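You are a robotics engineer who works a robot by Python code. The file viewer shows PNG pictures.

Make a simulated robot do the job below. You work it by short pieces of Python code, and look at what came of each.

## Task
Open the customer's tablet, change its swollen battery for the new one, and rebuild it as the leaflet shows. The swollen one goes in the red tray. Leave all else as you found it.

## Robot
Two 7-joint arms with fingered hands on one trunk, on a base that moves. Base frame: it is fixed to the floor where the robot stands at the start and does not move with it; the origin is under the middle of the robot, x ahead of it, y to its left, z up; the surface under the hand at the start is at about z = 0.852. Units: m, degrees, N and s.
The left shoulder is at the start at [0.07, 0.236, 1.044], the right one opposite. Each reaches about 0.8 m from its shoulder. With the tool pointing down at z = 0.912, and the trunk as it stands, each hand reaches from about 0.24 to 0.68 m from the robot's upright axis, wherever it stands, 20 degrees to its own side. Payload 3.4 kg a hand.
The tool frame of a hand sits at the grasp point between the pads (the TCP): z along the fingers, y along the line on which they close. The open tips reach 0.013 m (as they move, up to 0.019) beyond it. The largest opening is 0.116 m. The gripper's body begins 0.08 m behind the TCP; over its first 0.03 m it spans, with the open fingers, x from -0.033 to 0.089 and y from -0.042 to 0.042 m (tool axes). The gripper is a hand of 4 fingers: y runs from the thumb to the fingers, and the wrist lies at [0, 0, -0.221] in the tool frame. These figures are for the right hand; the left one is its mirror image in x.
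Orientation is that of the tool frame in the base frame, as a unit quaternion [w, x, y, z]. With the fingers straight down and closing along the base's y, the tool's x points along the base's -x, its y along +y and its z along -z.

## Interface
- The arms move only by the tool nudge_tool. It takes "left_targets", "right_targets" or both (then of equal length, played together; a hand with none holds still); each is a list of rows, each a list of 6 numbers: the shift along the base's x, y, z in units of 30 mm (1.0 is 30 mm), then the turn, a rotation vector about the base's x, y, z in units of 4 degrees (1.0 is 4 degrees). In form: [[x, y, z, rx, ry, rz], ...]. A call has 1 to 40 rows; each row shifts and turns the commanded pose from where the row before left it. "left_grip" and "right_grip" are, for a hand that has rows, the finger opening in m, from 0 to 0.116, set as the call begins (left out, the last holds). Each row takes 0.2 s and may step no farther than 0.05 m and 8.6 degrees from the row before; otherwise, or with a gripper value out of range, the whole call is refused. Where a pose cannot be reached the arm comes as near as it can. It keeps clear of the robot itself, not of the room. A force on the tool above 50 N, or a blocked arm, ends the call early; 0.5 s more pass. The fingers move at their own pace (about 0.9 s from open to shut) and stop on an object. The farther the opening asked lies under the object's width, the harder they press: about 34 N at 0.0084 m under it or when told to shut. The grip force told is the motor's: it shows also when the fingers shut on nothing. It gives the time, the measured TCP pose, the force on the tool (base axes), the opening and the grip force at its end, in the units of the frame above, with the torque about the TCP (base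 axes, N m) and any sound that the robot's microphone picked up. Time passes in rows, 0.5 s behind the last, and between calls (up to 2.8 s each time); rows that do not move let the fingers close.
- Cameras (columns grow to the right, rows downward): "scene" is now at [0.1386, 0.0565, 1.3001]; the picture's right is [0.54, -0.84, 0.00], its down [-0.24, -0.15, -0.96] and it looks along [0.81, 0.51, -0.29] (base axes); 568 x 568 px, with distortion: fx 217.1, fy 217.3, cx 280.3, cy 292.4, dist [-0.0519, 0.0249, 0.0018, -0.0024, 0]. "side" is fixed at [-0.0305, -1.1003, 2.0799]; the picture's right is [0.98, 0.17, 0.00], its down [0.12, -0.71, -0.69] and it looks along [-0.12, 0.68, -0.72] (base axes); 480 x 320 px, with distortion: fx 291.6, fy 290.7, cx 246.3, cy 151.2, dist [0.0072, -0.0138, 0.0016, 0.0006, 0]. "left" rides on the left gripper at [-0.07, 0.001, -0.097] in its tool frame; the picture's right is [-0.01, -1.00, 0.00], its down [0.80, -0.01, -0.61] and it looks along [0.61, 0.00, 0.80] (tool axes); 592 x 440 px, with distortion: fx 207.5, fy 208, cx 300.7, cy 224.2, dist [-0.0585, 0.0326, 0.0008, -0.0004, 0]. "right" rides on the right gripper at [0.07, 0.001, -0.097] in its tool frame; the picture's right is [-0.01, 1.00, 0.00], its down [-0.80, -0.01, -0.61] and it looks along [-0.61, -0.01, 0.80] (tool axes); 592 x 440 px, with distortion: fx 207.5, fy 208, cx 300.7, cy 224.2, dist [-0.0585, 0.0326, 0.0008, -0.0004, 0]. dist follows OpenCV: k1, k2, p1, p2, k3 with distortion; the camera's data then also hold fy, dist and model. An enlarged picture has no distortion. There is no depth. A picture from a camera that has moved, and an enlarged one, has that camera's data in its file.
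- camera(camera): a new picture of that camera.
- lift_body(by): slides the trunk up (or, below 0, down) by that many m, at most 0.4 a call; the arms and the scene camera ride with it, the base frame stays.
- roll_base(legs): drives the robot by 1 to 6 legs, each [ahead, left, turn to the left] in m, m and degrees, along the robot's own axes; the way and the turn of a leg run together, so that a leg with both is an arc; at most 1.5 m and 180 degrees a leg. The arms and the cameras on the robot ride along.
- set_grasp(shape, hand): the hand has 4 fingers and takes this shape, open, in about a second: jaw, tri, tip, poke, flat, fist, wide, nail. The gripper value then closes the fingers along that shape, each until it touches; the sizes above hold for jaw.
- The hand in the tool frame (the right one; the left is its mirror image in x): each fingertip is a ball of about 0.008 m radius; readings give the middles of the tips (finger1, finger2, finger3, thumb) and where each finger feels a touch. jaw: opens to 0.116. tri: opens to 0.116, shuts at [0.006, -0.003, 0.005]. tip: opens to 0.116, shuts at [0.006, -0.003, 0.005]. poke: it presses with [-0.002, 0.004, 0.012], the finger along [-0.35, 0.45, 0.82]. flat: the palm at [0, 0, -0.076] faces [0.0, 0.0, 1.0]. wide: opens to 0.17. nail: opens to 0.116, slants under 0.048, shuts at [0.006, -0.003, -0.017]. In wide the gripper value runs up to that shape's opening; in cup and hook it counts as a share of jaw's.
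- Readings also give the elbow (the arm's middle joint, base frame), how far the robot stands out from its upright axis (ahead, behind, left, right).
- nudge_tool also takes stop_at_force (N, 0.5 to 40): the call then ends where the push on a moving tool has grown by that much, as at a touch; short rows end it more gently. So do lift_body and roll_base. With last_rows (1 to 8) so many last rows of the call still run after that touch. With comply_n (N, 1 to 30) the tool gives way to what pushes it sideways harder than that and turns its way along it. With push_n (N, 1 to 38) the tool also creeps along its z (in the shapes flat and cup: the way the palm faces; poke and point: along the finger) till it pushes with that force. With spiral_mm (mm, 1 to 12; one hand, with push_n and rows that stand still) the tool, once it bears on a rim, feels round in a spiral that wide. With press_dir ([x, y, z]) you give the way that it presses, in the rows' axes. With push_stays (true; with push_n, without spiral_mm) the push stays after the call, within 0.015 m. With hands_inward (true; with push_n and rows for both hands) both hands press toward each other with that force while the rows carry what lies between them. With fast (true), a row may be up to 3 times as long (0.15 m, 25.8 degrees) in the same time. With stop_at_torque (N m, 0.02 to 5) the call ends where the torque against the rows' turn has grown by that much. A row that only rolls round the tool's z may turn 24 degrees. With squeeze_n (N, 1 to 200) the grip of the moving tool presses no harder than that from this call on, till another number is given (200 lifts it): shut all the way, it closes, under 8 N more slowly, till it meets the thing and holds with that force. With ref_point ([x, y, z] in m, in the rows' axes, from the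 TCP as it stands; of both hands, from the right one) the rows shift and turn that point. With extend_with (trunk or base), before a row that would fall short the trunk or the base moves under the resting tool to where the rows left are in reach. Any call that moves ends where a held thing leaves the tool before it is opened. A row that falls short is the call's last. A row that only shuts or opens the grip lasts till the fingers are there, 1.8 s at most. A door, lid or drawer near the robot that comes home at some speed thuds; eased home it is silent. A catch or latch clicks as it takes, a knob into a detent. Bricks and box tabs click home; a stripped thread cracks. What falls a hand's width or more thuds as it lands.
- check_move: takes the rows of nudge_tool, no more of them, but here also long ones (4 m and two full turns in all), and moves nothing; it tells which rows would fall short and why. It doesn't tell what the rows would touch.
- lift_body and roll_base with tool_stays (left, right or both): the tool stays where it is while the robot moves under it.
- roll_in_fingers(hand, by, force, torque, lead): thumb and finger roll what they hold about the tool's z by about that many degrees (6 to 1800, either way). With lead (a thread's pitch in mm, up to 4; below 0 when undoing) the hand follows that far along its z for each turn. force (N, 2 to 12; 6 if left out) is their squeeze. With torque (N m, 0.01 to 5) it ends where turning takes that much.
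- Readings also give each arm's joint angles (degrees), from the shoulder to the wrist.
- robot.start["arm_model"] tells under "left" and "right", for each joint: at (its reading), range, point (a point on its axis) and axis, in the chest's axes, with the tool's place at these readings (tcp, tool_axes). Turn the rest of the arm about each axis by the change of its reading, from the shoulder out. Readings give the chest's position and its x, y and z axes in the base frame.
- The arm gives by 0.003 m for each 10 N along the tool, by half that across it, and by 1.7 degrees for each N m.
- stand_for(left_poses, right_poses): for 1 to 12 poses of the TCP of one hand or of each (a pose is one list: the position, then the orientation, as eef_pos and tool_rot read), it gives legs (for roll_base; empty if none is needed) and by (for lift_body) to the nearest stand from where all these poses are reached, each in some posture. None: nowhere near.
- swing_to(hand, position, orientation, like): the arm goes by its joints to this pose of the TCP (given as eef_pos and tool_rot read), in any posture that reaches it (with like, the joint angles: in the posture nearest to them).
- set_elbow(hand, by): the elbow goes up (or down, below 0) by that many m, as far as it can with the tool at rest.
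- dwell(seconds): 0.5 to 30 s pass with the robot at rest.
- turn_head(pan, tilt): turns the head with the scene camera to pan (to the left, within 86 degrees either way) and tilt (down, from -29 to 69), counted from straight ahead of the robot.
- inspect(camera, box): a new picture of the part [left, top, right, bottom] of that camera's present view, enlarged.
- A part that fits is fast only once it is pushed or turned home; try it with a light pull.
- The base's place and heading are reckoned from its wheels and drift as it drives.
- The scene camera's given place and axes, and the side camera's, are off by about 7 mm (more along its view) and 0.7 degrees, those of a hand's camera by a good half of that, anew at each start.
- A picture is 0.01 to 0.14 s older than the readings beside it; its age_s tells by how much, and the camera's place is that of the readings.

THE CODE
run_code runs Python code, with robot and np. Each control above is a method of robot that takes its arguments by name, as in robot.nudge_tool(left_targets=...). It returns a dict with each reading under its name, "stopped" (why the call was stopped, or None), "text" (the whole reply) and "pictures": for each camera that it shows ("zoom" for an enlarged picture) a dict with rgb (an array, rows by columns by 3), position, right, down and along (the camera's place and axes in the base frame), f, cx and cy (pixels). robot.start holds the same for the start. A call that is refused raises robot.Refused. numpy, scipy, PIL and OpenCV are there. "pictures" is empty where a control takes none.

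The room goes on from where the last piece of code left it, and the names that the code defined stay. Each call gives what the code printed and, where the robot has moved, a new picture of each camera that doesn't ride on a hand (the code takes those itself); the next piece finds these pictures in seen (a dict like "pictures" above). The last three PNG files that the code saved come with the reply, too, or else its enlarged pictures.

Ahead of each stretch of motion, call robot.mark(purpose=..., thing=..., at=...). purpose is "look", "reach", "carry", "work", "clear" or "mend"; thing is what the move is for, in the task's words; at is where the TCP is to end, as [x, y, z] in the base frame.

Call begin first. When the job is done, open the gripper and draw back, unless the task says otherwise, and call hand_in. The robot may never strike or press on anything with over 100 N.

Request:
begin()

```text
The code runs in /workdir/runs/start0.
t: 0.0
left_eef_pos: [0.3878, 0.4108, 1.0562]
left_tool_rot: [-0.001, 0.0, 1.0, -0.001]
left_force: [0.2, -0.3, -0.5]
left_wrist_torque: [-0.04, 0.04, -0.02]
left_gripper_width: 0.116
left_grasp_force: 0.0
left_shape: jaw
left_fingertips: [[-0.0192, 0.0654, 0.0043], [0.0197, 0.0654, 0.0051], [0.0193, -0.0664, 0.0048], [-0.0188, -0.0663, 0.0057]]
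left_joint angles: [-0.4, 120.9, 20.2, 96.1, 123.8, -103.5, 105.9]
left_elbow: [0.0959, 0.4653, 1.1942]
right_eef_pos: [0.5346, -0.0049, 1.0855]
right_tool_rot: [-0.001, 0.0, 1.0, -0.001]
right_force: [-0.1, -0.4, -0.4]
right_wrist_torque: [0.0, 0.0, -0.03]
right_gripper_width: 0.1163
right_grasp_force: 0.0
right_shape: jaw
right_fingertips: [[0.0196, 0.0663, 0.0045], [-0.0186, 0.0663, 0.0056], [-0.0193, -0.0661, 0.0049], [0.0192, -0.0654, 0.0051]]
right_joint angles: [121.4, -15.5, -100.0, 15.2, -63.5, 114.0, 123.7]
right_elbow: [0.2917, -0.1361, 1.1738]
trunk travel left (down, up): [-0.55, 0.39]
robot x, y, heading: [0.0017, -0.0003, 0.1]
stands out: [0.584, 0.263, 0.539, 0.299]
chest position: [0.0026, 0.0022, 1.044]
chest axes: [[1.0, 0.0, -0.0025], [0.0, 1.0, -0.0017], [0.0025, 0.0017, 1.0]]
head pan, tilt: [32.4, 16.4]
at 0 s; pictures: scene, side
```

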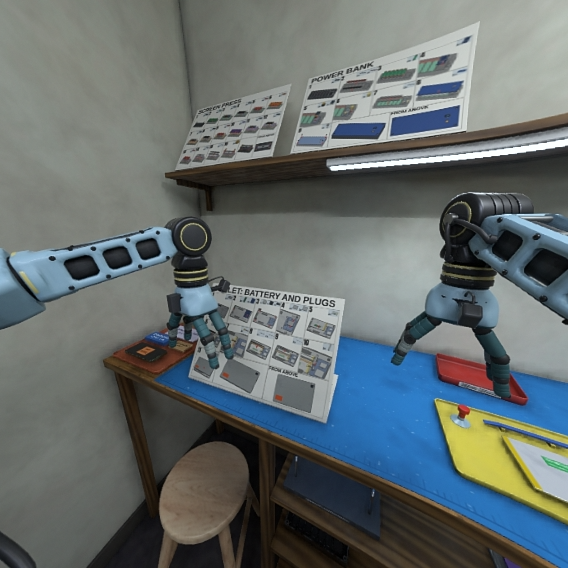

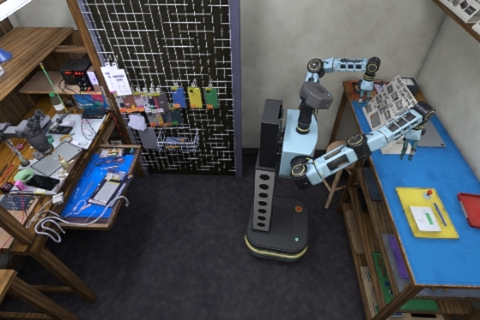

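```python
print(robot.start.keys())
r=robot.inspect(camera="scene", box=[180,275,360,435])
from PIL import Image
Image.fromarray(r['pictures']['zoom']['rgb']).save('a.png')
print(r['text'])
r=robot.inspect(camera="side", box=[340,60,480,260])
Image.fromarray(r['pictures']['zoom']['rgb']).save('b.png')
r=robot.camera(camera="right")
Image.fromarray(r['pictures']['right']['rgb']).save('c.png')
```

```text
dict_keys(['stopped', 'text', 't', 'left_eef_pos', 'left_tool_rot', 'left_force', 'left_wrist_torque', 'left_gripper_width', 'left_grasp_force', 'left_shape', 'left_fingertips', 'left_joint angles', 'left_elbow', 'right_eef_pos', 'right_tool_rot', 'right_force', 'right_wrist_torque', 'right_gripper_width', 'right_grasp_force', 'right_shape', 'right_fingertips', 'right_joint angles', 'right_elbow', 'trunk travel left (down, up)', 'robot x, y, heading', 'stands out', 'chest position', 'chest axes', 'head pan, tilt', 'pictures', 'arm_model'])
3.09 times; it has an f, cx and cy of its own
at 0 s; pictures: a.png, b.png, c.png
```

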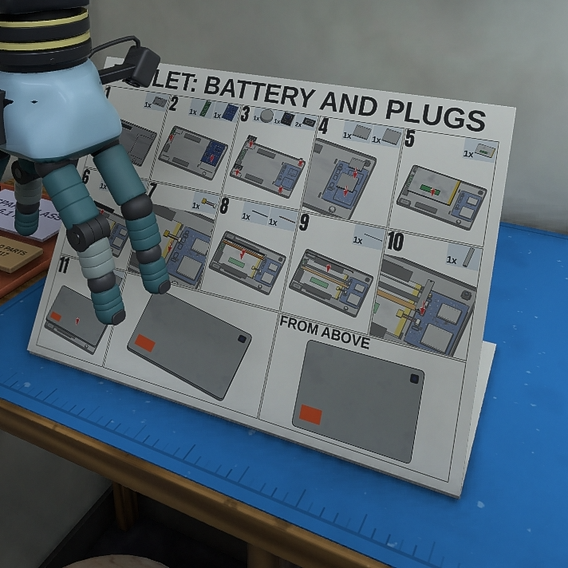

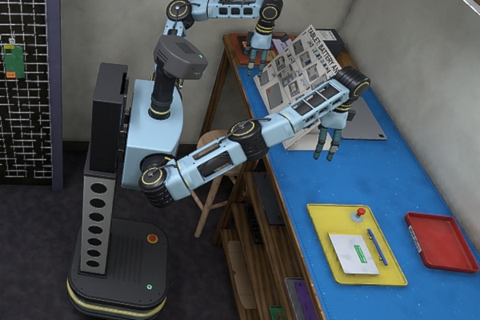

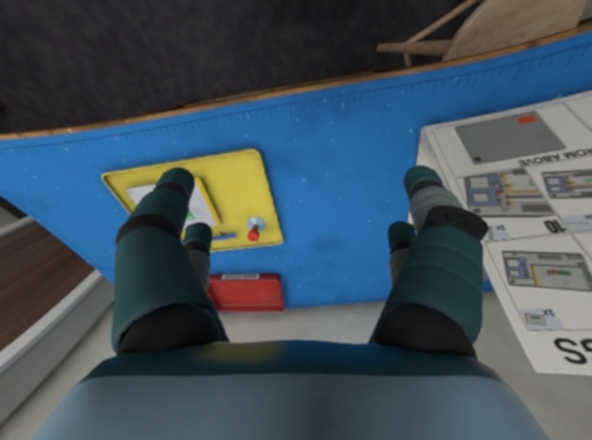

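```python
def zoom(cam, box, name, scale=1):
    r=robot.inspect(camera=cam, box=box)
    p=r['pictures']['zoom']
    im=Image.fromarray(p['rgb'])
    if scale!=1: im=im.resize((int(im.width*scale),int(im.height*scale)),Image.LANCZOS)
    im.save(name)
    return p
zoom('side',[350,70,450,170],'a.png',2)
zoom('side',[380,170,480,260],'b.png',2)
r=robot.camera(camera="left")
Image.fromarray(r['pictures']['left']['rgb']).resize((1184,880),Image.LANCZOS).save('c.png')
```

```text
at 0 s; pictures: a.png, b.png, c.png
```

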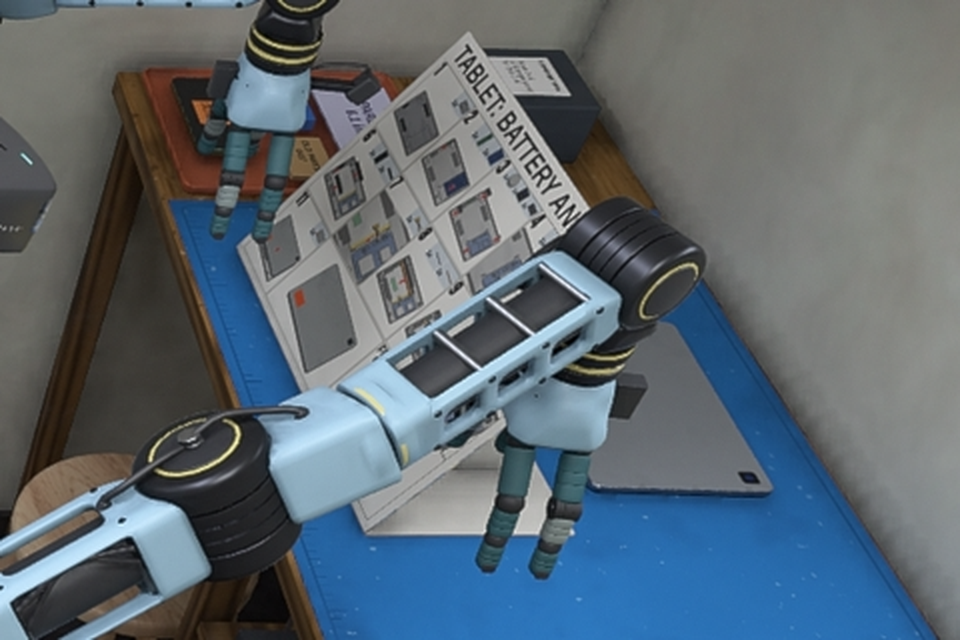

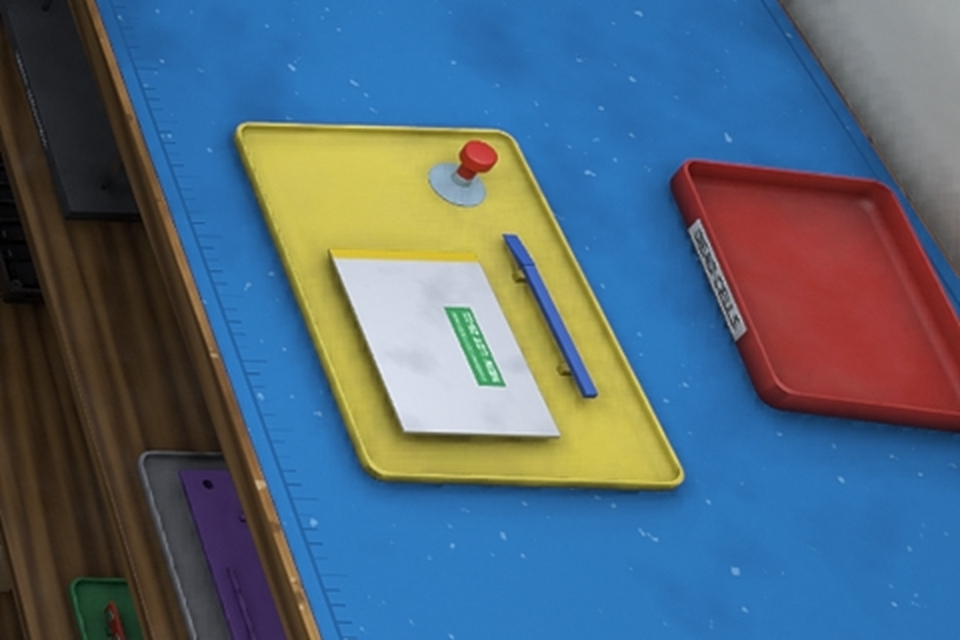

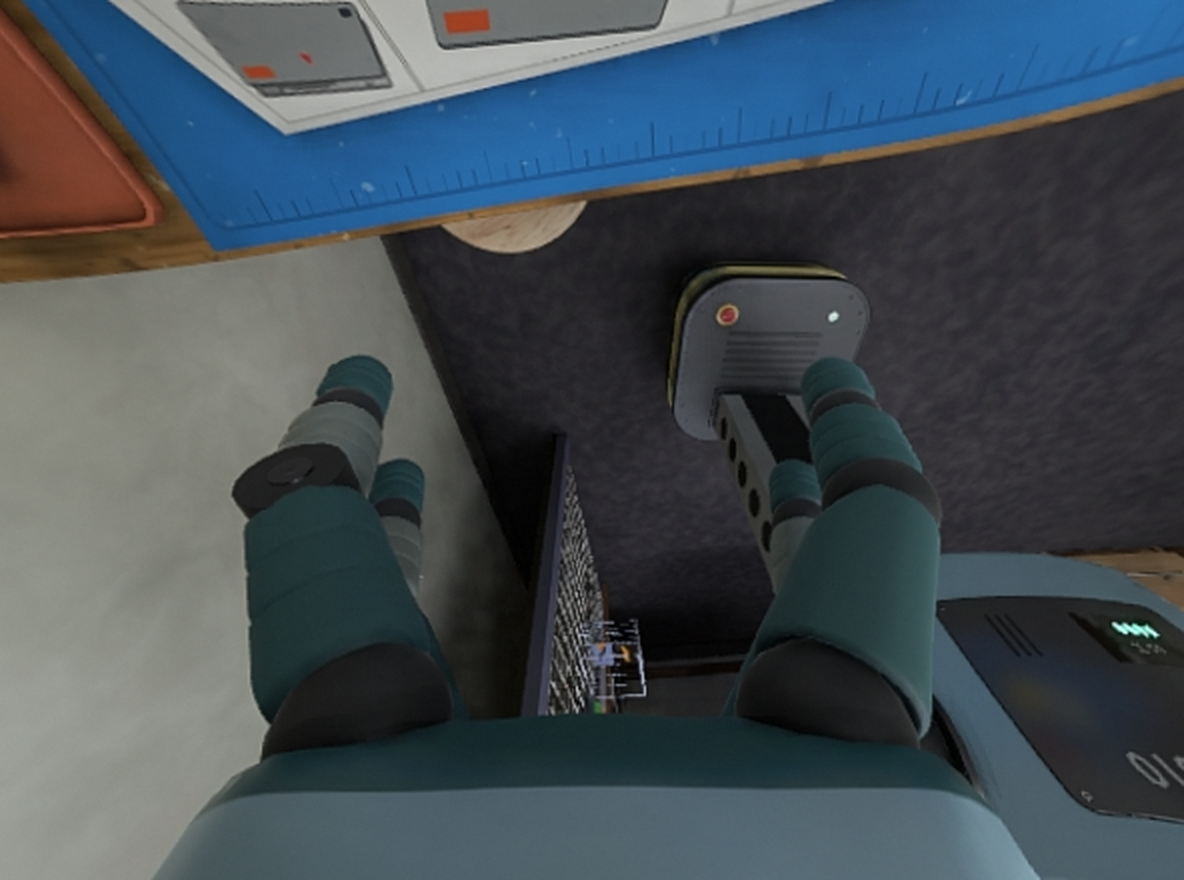

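```python
zoom('scene',[205,295,280,370],'a.png',1.8)
zoom('scene',[265,298,340,373],'b.png',1.8)
zoom('scene',[240,330,335,425],'c.png',1.8)
```

```text
at 0 s; pictures: a.png, b.png, c.png
```

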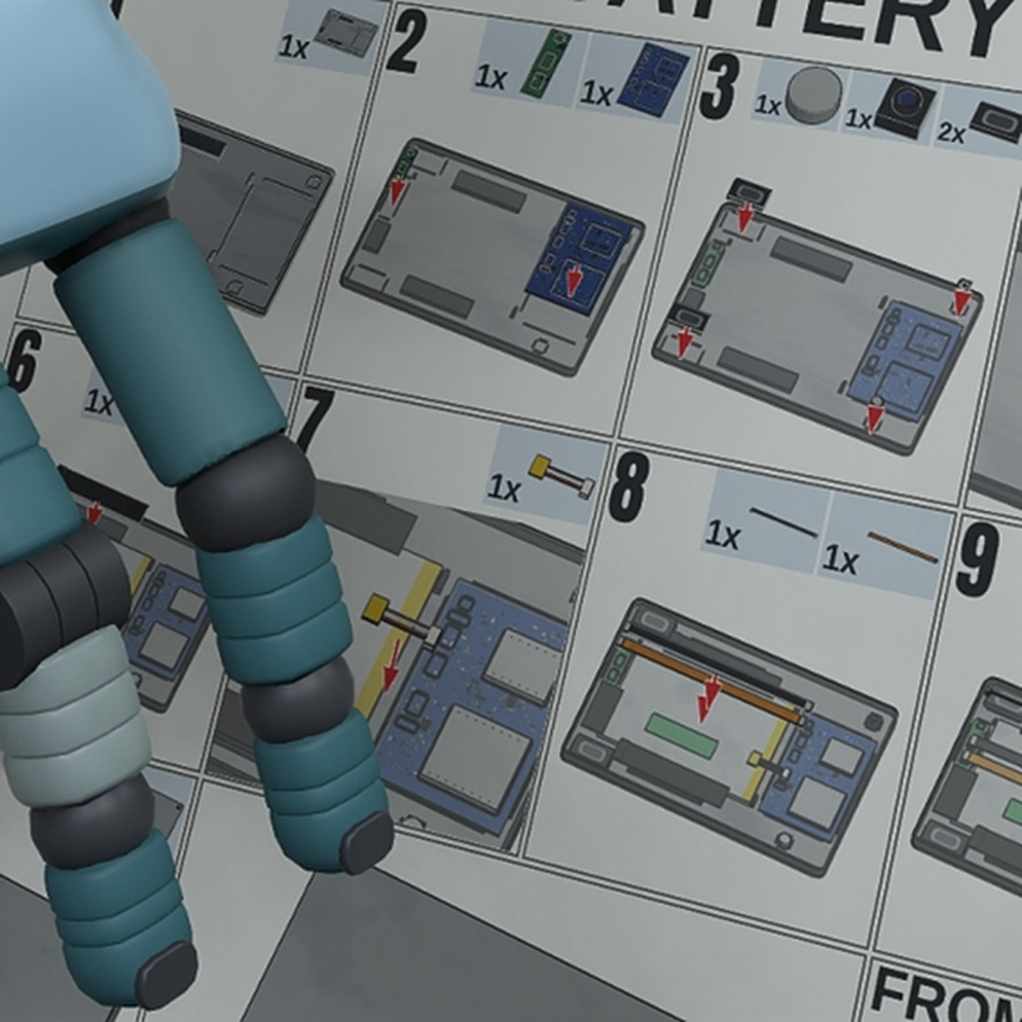

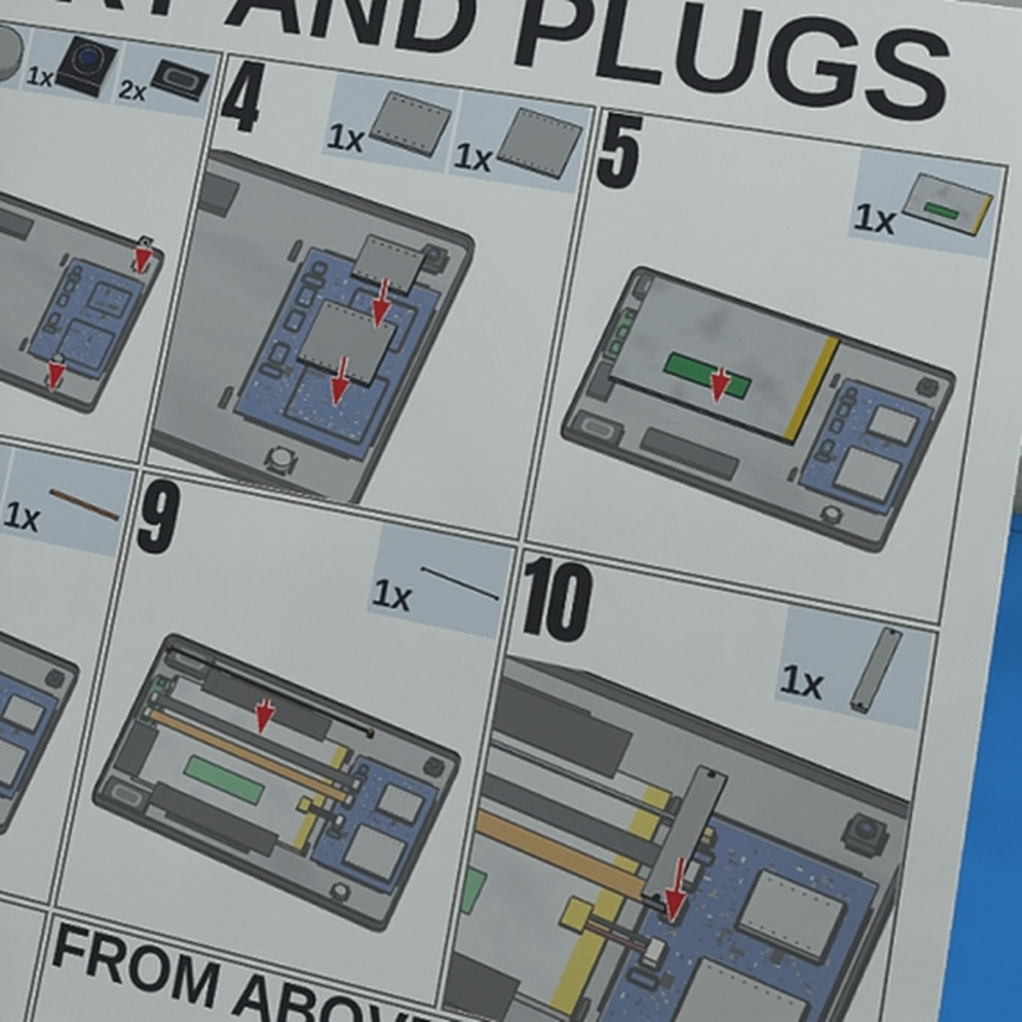

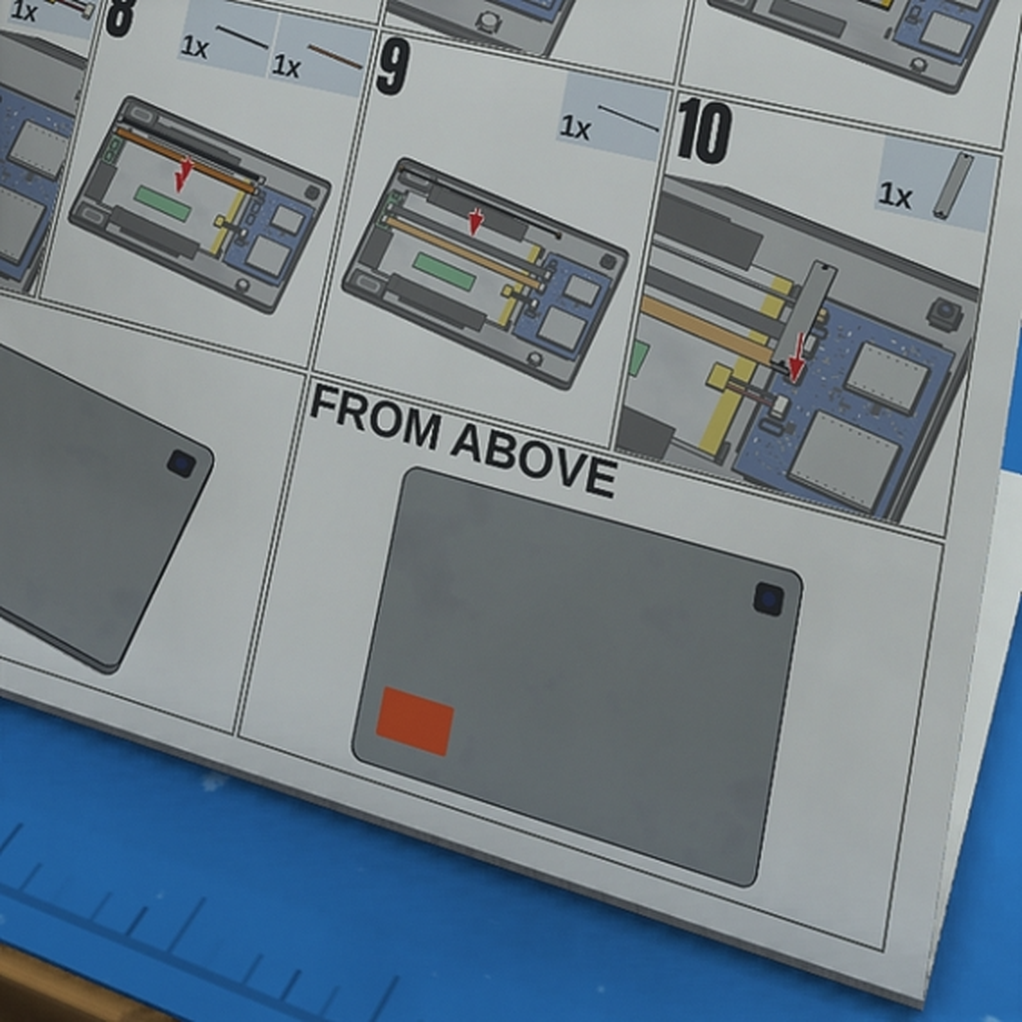

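```python
import cv2, json
from scipy.spatial.transform import Rotation as R
np.set_printoptions(precision=4, suppress=True, linewidth=150)
print({k:(v if k!='rgb' else v.shape) for k,v in robot.start['pictures']['scene'].items()})
def ray(p,u,v):
    f=p['f']; fy=p.get('fy',f)
    if p.get('dist') is not None and np.any(p['dist']):
        K=np.array([[f,0,p['cx']],[0,fy,p['cy']],[0,0,1.]])
        x,y=cv2.undistortPointsIter(np.array([[[u,v]]],float),K,np.array(p['dist'],float),None,None,(3,100,1e-9))[0,0]
    else:
        x,y=(u-p['cx'])/f,(v-p['cy'])/fy
    d=np.array(p['right'])*x+np.array(p['down'])*y+np.array(p['along'])
    return np.array(p['position'],float), d/np.linalg.norm(d)
def onz(p,u,v,z=0.852,s=1):
    o,d=ray(p,(u+0.5)/s-0.5,(v+0.5)/s-0.5)
    return o+d*(z-o[2])/d[2]
def proj(p,X,s=1):
    X=np.array(X,float)-np.array(p['position'])
    c=np.array([X@np.array(p['right']),X@np.array(p['down']),X@np.array(p['along'])])
    f=p['f']; fy=p.get('fy',f)
    if p.get('dist') is not None and np.any(p['dist']):
        K=np.array([[f,0,p['cx']],[0,fy,p['cy']],[0,0,1.]])
        uv=cv2.projectPoints(c[None],np.zeros(3),np.zeros(3),K,np.array(p['dist'],float))[0][0,0]
    else: uv=np.array([f*c[0]/c[2]+p['cx'],fy*c[1]/c[2]+p['cy']])
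    return (uv+0.5)*s-0.5
def tri(*obs):
    A=np.zeros((3,3));b=np.zeros(3);rs=[]
    for (p,u,v,s) in obs:
        o,d=ray(p,(u+0.5)/s-0.5,(v+0.5)/s-0.5);M=np.eye(3)-np.outer(d,d);A+=M;b+=M@o;rs.append((o,M))
    X=np.linalg.solve(A,b)
    return X,[round(float(np.linalg.norm(M@(X-o))),4) for o,M in rs]
pa=zoom('side',[350,70,450,170],'a.png',2)
print({k:(v if k!='rgb' else v.shape) for k,v in pa.items()})
for n,(u,v) in dict(tab_fr=(770,492),tab_nr=(590,490),tab_far=(672,325),leaf_fr=(365,533),leaf_br=(573,535),leaf_fl=(238,247)).items():
    print(n,onz(pa,u,v,0.86 if 'tab' in n else .852,2))
pb=zoom('side',[380,170,480,260],'b.png',2)
for n,(u,v) in dict(y1=(238,125),y2=(512,130),y3=(685,485),y4=(370,475),cup=(457,185),b1=(330,251),b2=(476,254),b3=(558,434),b4=(404,431),sp1=(510,237),sp2=(592,395),r1=(682,162),r2=(885,180),r4=(765,390)).items():
    print(n,onz(pb,u,v,0.86,2))
ps=robot.start['pictures']['scene']
for n,(u,v) in dict(leaf_fr=(326,424),leaf_fl=(188,377),y1=(434,398),cup=(461,422),b1=(502,437),edge1=(104,362),edge2=(568,550)).items(): print(n,onz(ps,u,v))
ps0=robot.start['pictures']['side']
print(tri((ps,345,299,1),(ps0,425,113,1)))
print(tri((ps,326,424,1),(pa,365,533,2)))
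```

```text
{'position': array([0.1386, 0.0565, 1.3001]), 'right': array([ 0.5361, -0.8442,  0.0001]), 'down': array([-0.2406, -0.1529, -0.9585]), 'along': array([ 0.8091,  0.5138, -0.2851]), 'f': 217.1, 'cx': 280.3, 'cy': 292.4, 'fy': 217.3, 'dist': array([-0.0519,  0.0249,  0.0018, -0.0024,  0.    ]), 'model': 'radial', 'age_s': 0.037, 'rgb': (568, 568, 3)}
{'position': array([-0.0305, -1.1003,  2.0799]), 'right': array([0.9849, 0.1733, 0.    ]), 'down': array([ 0.1246, -0.7082, -0.695 ]), 'along': array([-0.1204,  0.6844, -0.7191]), 'f': 929.0, 'cx': -249.5, 'cy': 260.2, 'age_s': 0.081, 'rgb': (320, 480, 3)}
tab_fr [0.9169 0.3012 0.86  ]
tab_nr [0.7532 0.2751 0.86  ]
tab_far [0.8893 0.5397 0.86  ]
leaf_fr [0.5433 0.1899 0.852 ]
leaf_br [0.7298 0.2201 0.852 ]
leaf_fl [0.4706 0.6072 0.852 ]
y1 [ 0.5743 -0.0622  0.86  ]
y2 [ 0.7709 -0.0322  0.86  ]
y3 [ 0.8044 -0.3109  0.86  ]
y4 [ 0.6082 -0.3384  0.86  ]
cup [ 0.7191 -0.0908  0.86  ]
b1 [ 0.6181 -0.1651  0.86  ]
b2 [ 0.7176 -0.1501  0.86  ]
b3 [ 0.7348 -0.2869  0.86  ]
b4 [ 0.6368 -0.3019  0.86  ]
sp1 [ 0.7447 -0.1311  0.86  ]
sp2 [ 0.7649 -0.2529  0.86  ]
r1 [ 0.8841 -0.0413  0.86  ]
r2 [ 1.0222 -0.033   0.86  ]
r4 [ 0.8784 -0.2292  0.86  ]
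leaf_fr [0.5365 0.1786 0.852 ]
leaf_fl [0.4665 0.6089 0.852 ]
y1 [ 0.7736 -0.0483  0.852 ]
cup [ 0.7158 -0.1006  0.852 ]
b1 [ 0.7177 -0.1714  0.852 ]
edge1 [0.3543 0.9286 0.852 ]
edge2 [ 0.54   -0.1827  0.852 ]
(array([0.6568, 0.2003, 1.1418]), [0.0123, 0.0123])
(array([0.5365, 0.1792, 0.8579]), [0.0042, 0.0042])
at 0 s; pictures: a.png, b.png
```

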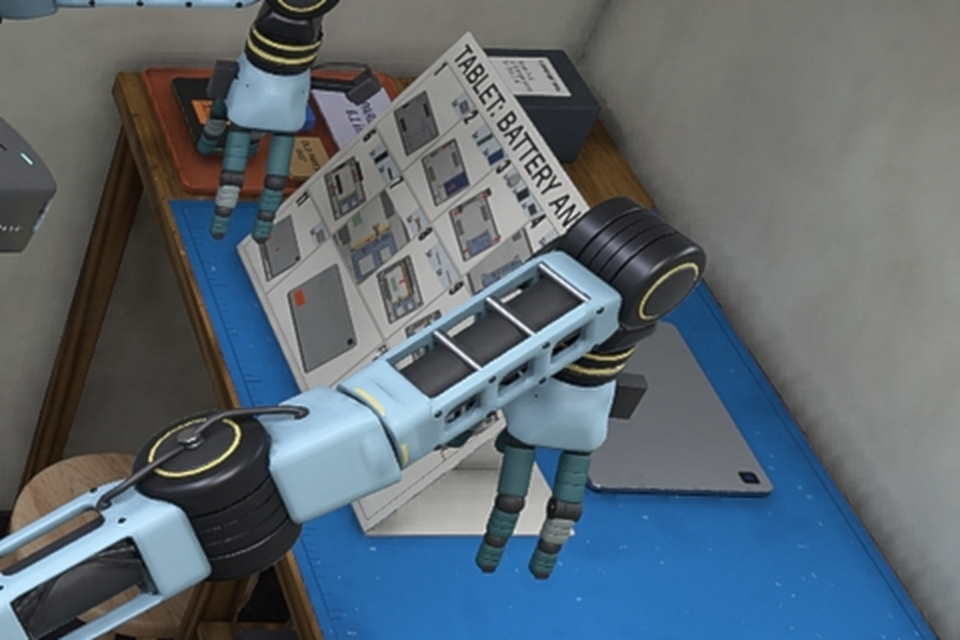

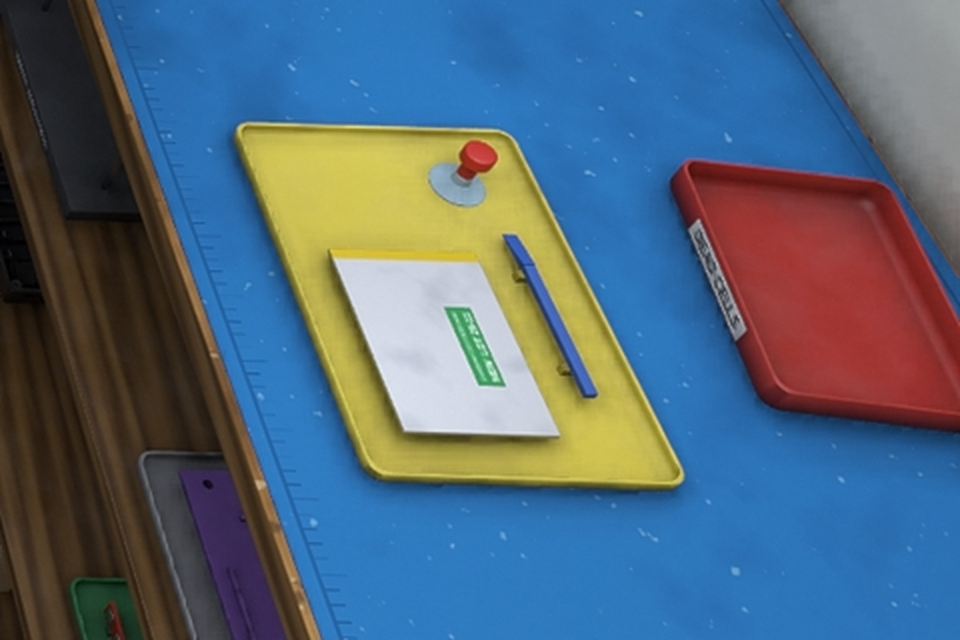

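```python
zoom('scene',[110,315,200,385],'a.png',1.8)
zoom('side',[365,72,425,112],'b.png',2)
zoom('scene',[250,440,450,568],'c.png',1.5)
```

```text
at 0 s; pictures: a.png, b.png, c.png
```

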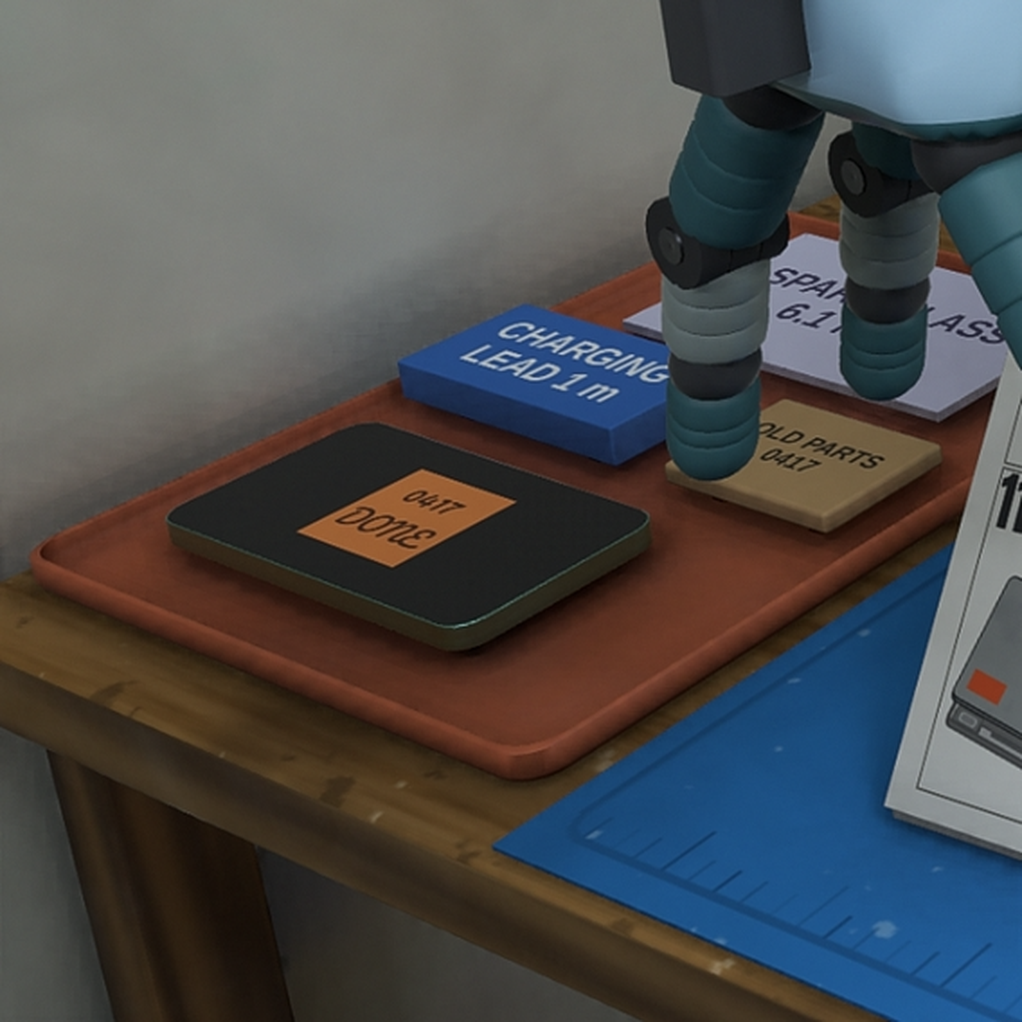

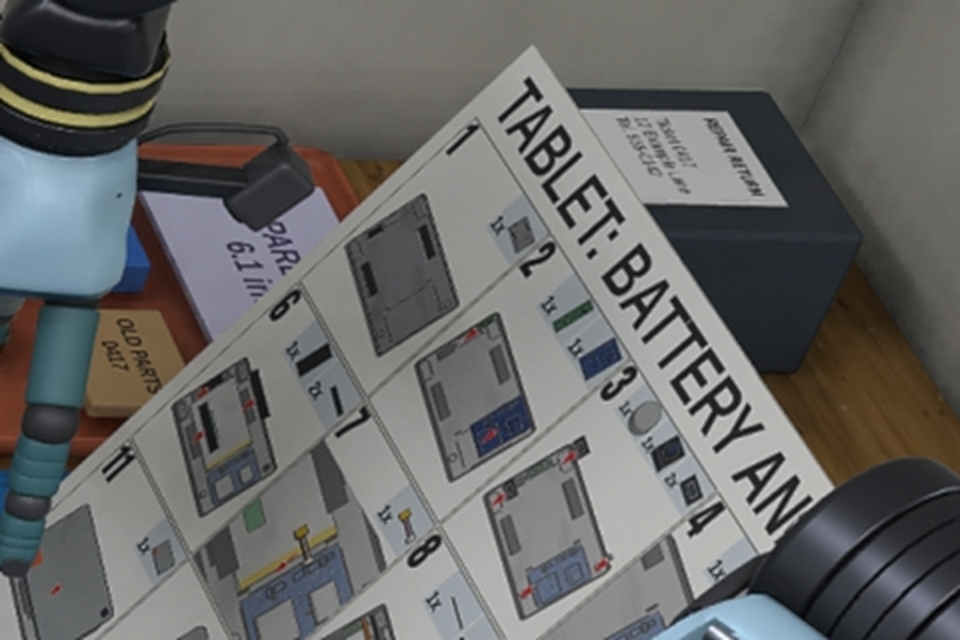

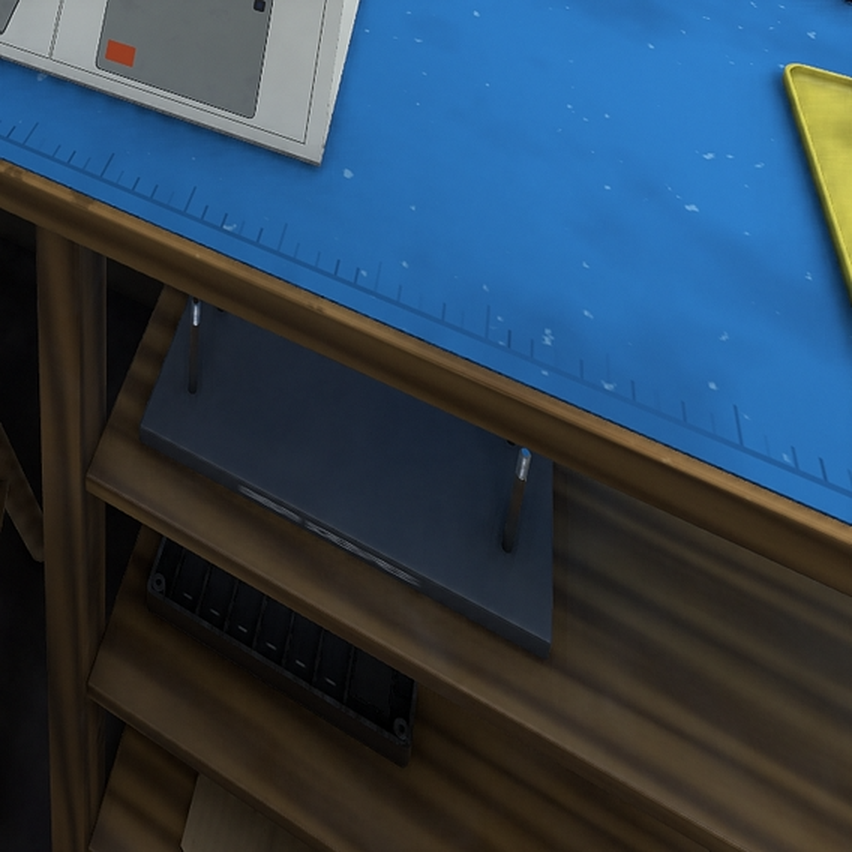

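```python
zoom('side',[370,86,404,110],'a.png',2.2)
zoom('scene',[300,340,336,376],'b.png',1.8)
zoom('scene',[270,335,306,371],'c.png',1.8)
```

```text
at 0 s; pictures: a.png, b.png, c.png
```

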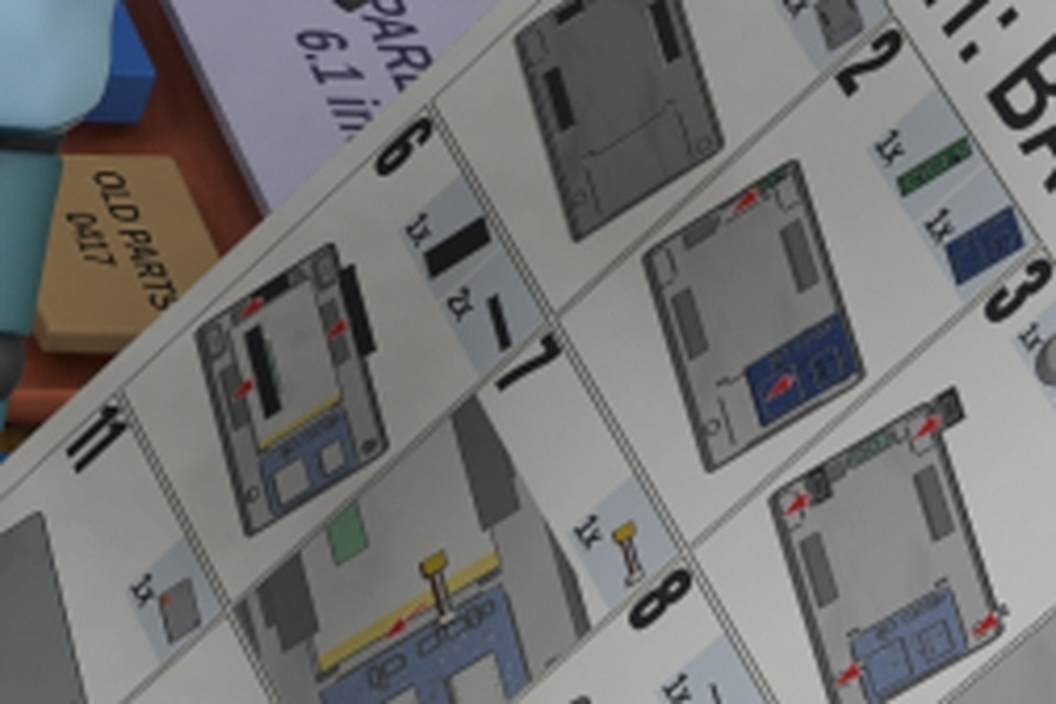

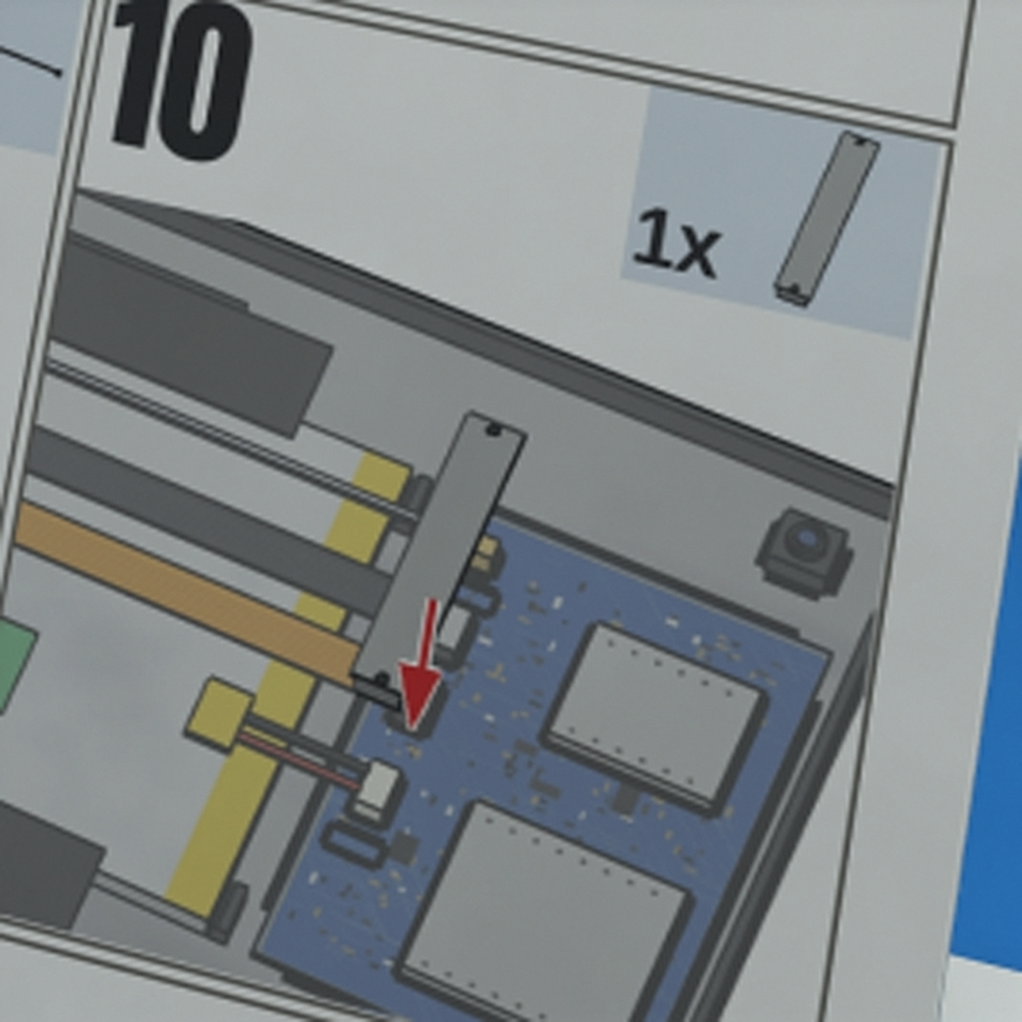

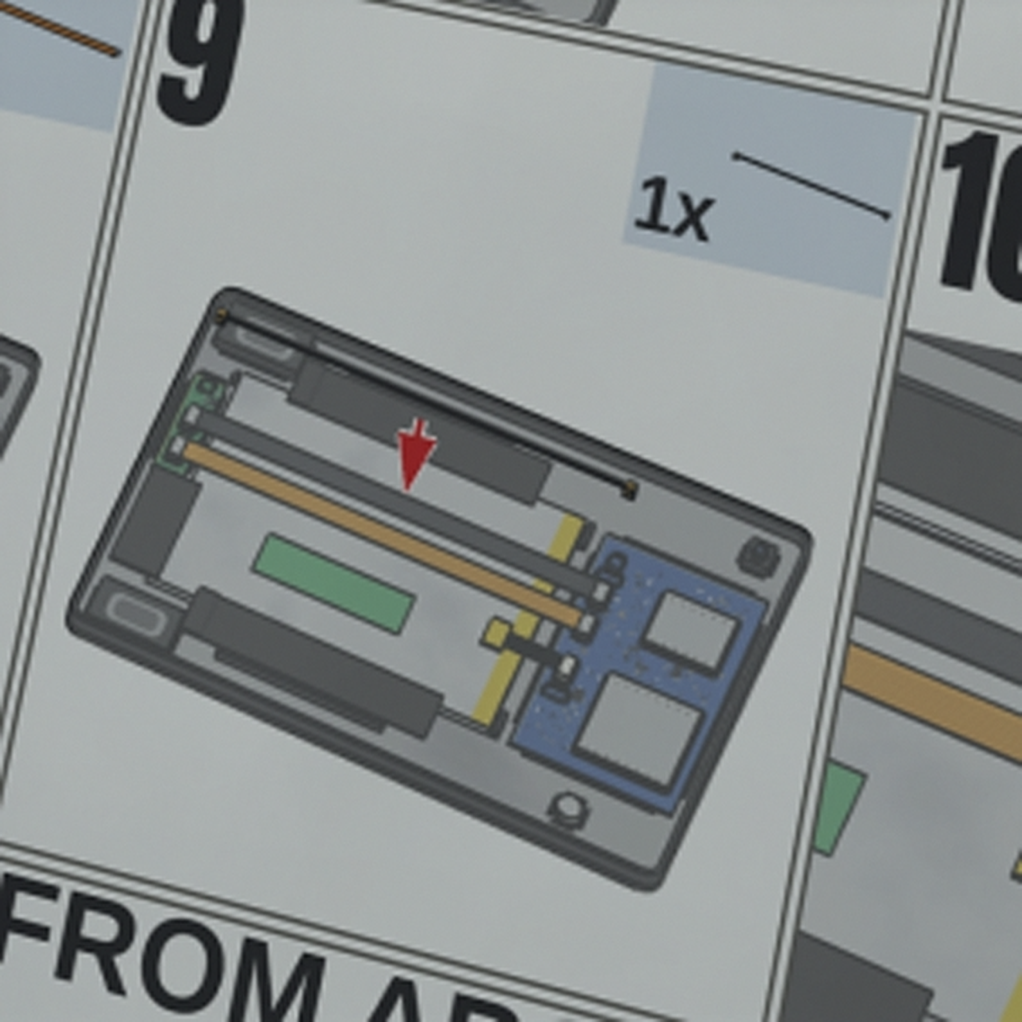

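```python
am=robot.start['arm_model']
for h in ['right','left']:
    print(h)
    for k,v in am[h].items():
        if isinstance(v,list) and isinstance(v[0],dict):
            for j in v: print('  ',j)
        else: print('  ',k,v)
TH=np.radians(9.5)
N_=np.array([np.cos(TH),np.sin(TH),0]);L_=np.array([-np.sin(TH),np.cos(TH),0]);Z_=np.array([0,0,1.])
def nl(X): return np.array([X@N_,X@L_,X[2]])
def xy(n,l,z): return n*N_+l*L_+z*Z_
p1=zoom('side',[330,180,480,320],'a.png',2)
p2=zoom('side',[230,60,380,280],'b.png',2)
p3=zoom('side',[400,105,450,145],'c.png',2)
```

```text
right
   at [121.38, -15.45, -100.0, 15.18, -63.54, 114.04, 123.65]
   range [[-66.0, 170.0], [-23.0, 147.0], [-147.0, 147.0], [2.0, 144.0], [-164.0, 164.0], [-115.0, 115.0], [-172.0, 172.0]]
   point [[0.0674, -0.171, 0.0], [0.0674, -0.2379, -0.0001], [0.1348, -0.2161, 0.0412], [0.2883, -0.138, 0.1297], [0.3718, -0.1133, 0.1814], [0.5283, -0.0091, 0.2665], [0.5285, -0.0089, 0.2115]]
   axis [[0.0, -1.0, -0.0017], [0.5228, 0.0015, -0.8525], [0.8216, 0.2656, 0.5044], [-0.5543, 0.166, 0.8156], [0.7582, 0.5049, 0.4125], [-0.5543, 0.8323, 0.0002], [0.0045, 0.0032, -1.0]]
   slides [False, False, False, False, False, False, False]
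   tcp [0.5293, -0.0084, 0.0451]
   tool_axes [[-1.0, -0.0003, -0.0045], [-0.0003, 1.0, 0.0032], [0.0045, 0.0032, -1.0]]
left
   at [-0.38, 120.92, 20.24, 96.06, 123.79, -103.5, 105.94]
   range [[-66.0, 170.0], [-23.0, 147.0], [-147.0, 147.0], [2.0, 144.0], [-164.0, 164.0], [-115.0, 115.0], [-172.0, 172.0]]
   point [[0.0674, 0.1674, 0.0005], [0.0674, 0.2343, 0.0007], [0.0676, 0.3046, 0.0429], [0.0949, 0.4636, 0.15], [0.1885, 0.4615, 0.1885], [0.3813, 0.4062, 0.2374], [0.3815, 0.4064, 0.1824]]
   axis [[0.0, -1.0, -0.0017], [1.0, 0.0, -0.0041], [-0.0021, -0.857, -0.5152], [0.3427, 0.4834, -0.8055], [-0.934, 0.2677, -0.2366], [-0.2747, -0.9615, -0.0034], [-0.004, -0.0024, 1.0]]
   slides [False, False, False, False, False, False, False]
   tcp [0.3822, 0.4068, 0.016]
   tool_axes [[-1.0, 0.0001, -0.004], [0.0001, 1.0, 0.0024], [0.004, 0.0024, -1.0]]
at 0 s; pictures: a.png, b.png, c.png
```

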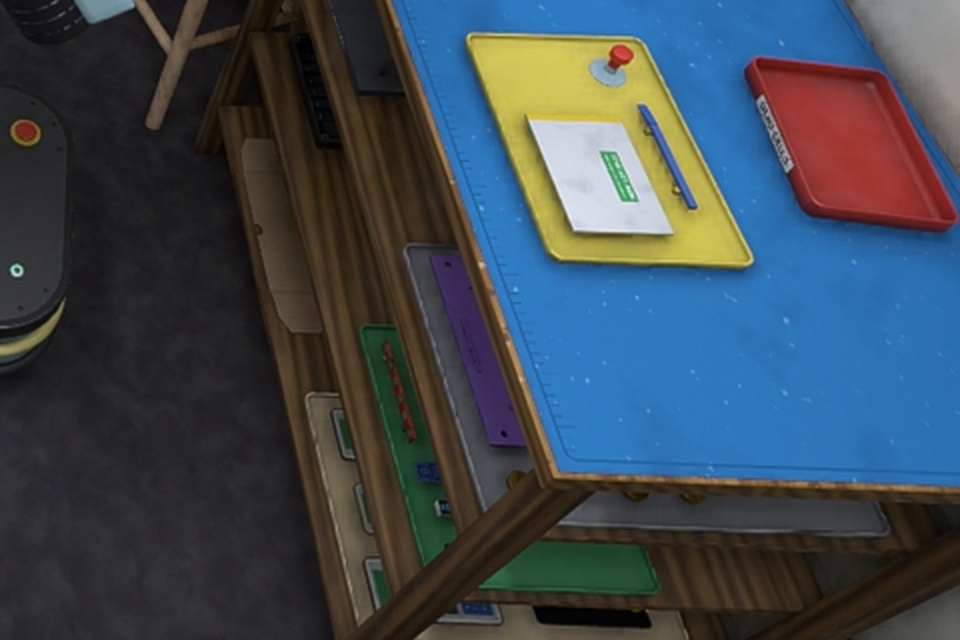

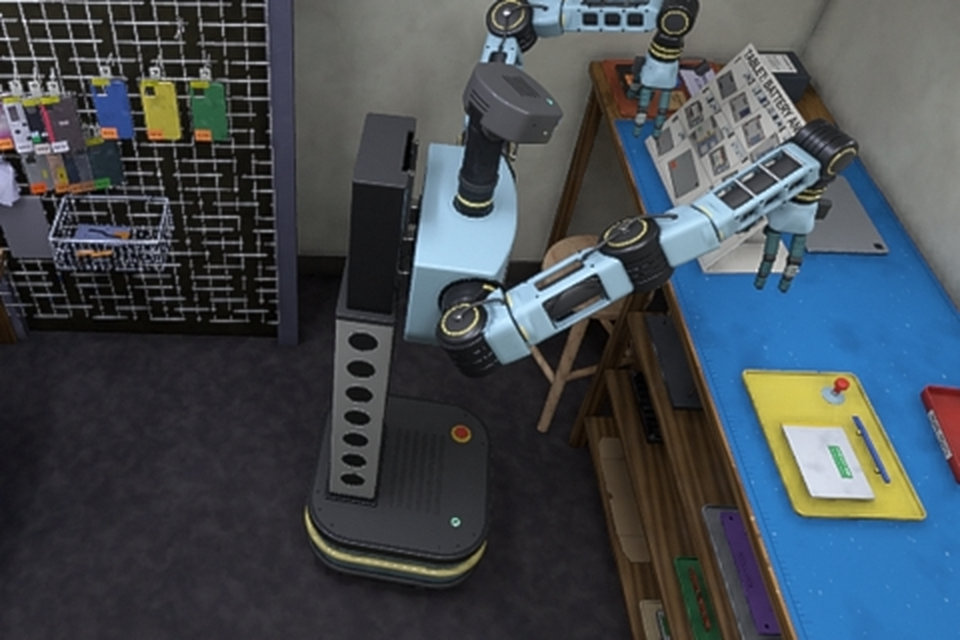

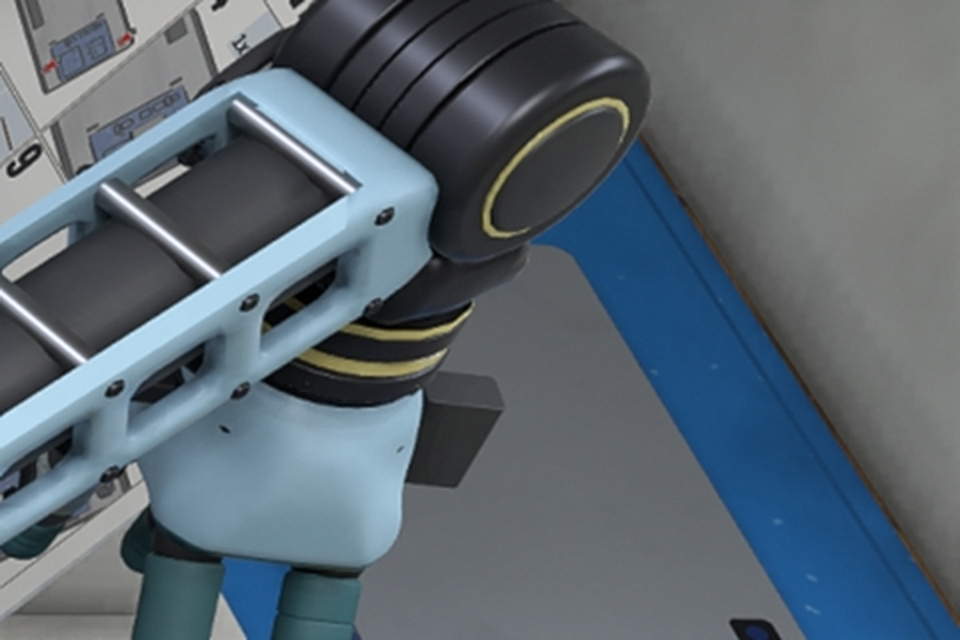

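```python
print('bench corner',nl(onz(p1,545,483,.85,2)),'wall',nl(onz(p3,660,165,.85,2)),nl(onz(p3,955,615,.85,2)))
print('bench leg foot',nl(onz(p1,207,153,0,2)),'stool foot',nl(onz(p1,153,129,0,2)))
print('base front',onz(p2,490,480,.2,2),onz(p2,400,575,.12,2))
print('stool seat',nl(onz(p2,545,260,.6,2)),nl(onz(ps,162,520,.6)),nl(onz(ps,249,480,.6)),nl(onz(ps,190,545,.6)))
print(tri((p2,545,262,2),(ps,161,505,1)))
print('leaf top left',tri((pa,470,33,2),(ps,214,286,1)))
print('tab far', nl(onz(p3,572,250,.86,2)))
def fk(h,q):
    m=am[h];Rm=np.eye(3);t=np.zeros(3);pts=[]
    for i in range(7):
        a=np.array(m['axis'][i]);a=a/np.linalg.norm(a);p=np.array(m['point'][i])
        pts.append(Rm@p+t)
        Ri=R.from_rotvec(a*np.radians(q[i]-m['at'][i])).as_matrix()
        t=Rm@(p-Ri@p)+t;Rm=Rm@Ri
    return Rm@np.array(m['tcp'])+t, Rm@np.array(m['tool_axes']).T, np.array(pts)
from scipy.optimize import least_squares
def Rz(a): return R.from_euler('z',a,degrees=True).as_matrix()
R0=np.diag([-1.,1,-1])
def ik(h,pos,Rt,base=(0,0,0),cz=1.044,q0=None,tries=6,w=0.0005):
    B=Rz(base[2]);pl=B.T@(np.array(pos)-np.array([base[0],base[1],cz]));Rl=B.T@Rt
    rg=np.array(am[h]['range']);lo=rg[:,0]+1;hi=rg[:,1]-1;best=None;rs=np.random.RandomState(0)
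    for k in range(tries):
        qq=np.clip(np.array(q0,float),lo+.01,hi-.01) if (k==0 and q0 is not None) else lo+(hi-lo)*rs.rand(7)
        ref=qq.copy() if q0 is not None else (lo+hi)/2
        def f(q):
            p,Rm,_=fk(h,q)
            return np.r_[(p-pl)*10,R.from_matrix(Rm@Rl.T).as_rotvec()*2,(q-ref)*w*0.1]
        s=least_squares(f,qq,bounds=(lo,hi),max_nfev=80)
        e=np.linalg.norm(s.fun[:6])
        if best is None or e<best[0]: best=(e,s.x)
        if e<0.003: break
    p,Rm,pts=fk(h,best[1])
    return best[0],best[1],(B@pts.T).T+np.array([base[0],base[1],cz])
for h in am:
    P=np.array(am[h]['point']);print(h,np.linalg.norm(P[3]-P[1]),np.linalg.norm(P[5]-P[3]))
```

```text
bench corner [ 0.4594 -0.6461  0.85  ] wall [1.0406 0.4546 0.85  ] [1.0328 0.1854 0.85  ]
bench leg foot [0.5344 0.2246 0.    ] stool foot [0.446  0.2747 0.    ]
base front [0.2223 0.0398 0.2   ] [ 0.0291 -0.2042  0.12  ]
stool seat [0.3512 0.3761 0.6   ] [0.3551 0.4423 0.6   ] [0.5147 0.2865 0.6   ] [0.3498 0.3439 0.6   ]
(array([0.35  , 0.719 , 0.3124]), [0.0046, 0.0046])
leaf top left (array([0.6194, 0.6305, 1.1117]), [0.0014, 0.0014])
tab far [0.9703 0.387  0.86  ]
left 0.27500041818150023 0.3048909313180699
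right 0.2749997454544276 0.3048433204123063
at 0 s; pictures: none, as the robot has not moved
```

```python
pl=zoom('scene',[180,275,360,435],'a.png',1)
A=onz(pl,459,498,.852);B=onz(pl,27,353,.852)
C,e=tri((pa,470,33,2),(pl,106,58,1));print('A',nl(A),'B',nl(B),'C',nl(C),e)
nrm=np.cross(B-A,C-A);nrm/=np.linalg.norm(nrm)
o,d=ray(pl,517,108);D=o+d*((A-o)@nrm)/(d@nrm);print('top right',nl(D))
print('base back right',nl(onz(pl,496,344,.854)))
pe=zoom('scene',[250,400,568,568],'b.png',1.8)
pm=zoom('side',[405,122,445,148],'c.png',2)
```

```text
A [0.5596 0.0882 0.852 ] B [0.5577 0.5203 0.852 ] C [0.7091 0.5145 1.1198] [0.0031, 0.0031]
top right [0.7111 0.0857 1.12  ]
base back right [0.7521 0.0892 0.854 ]
at 0 s; pictures: a.png, b.png, c.png
```

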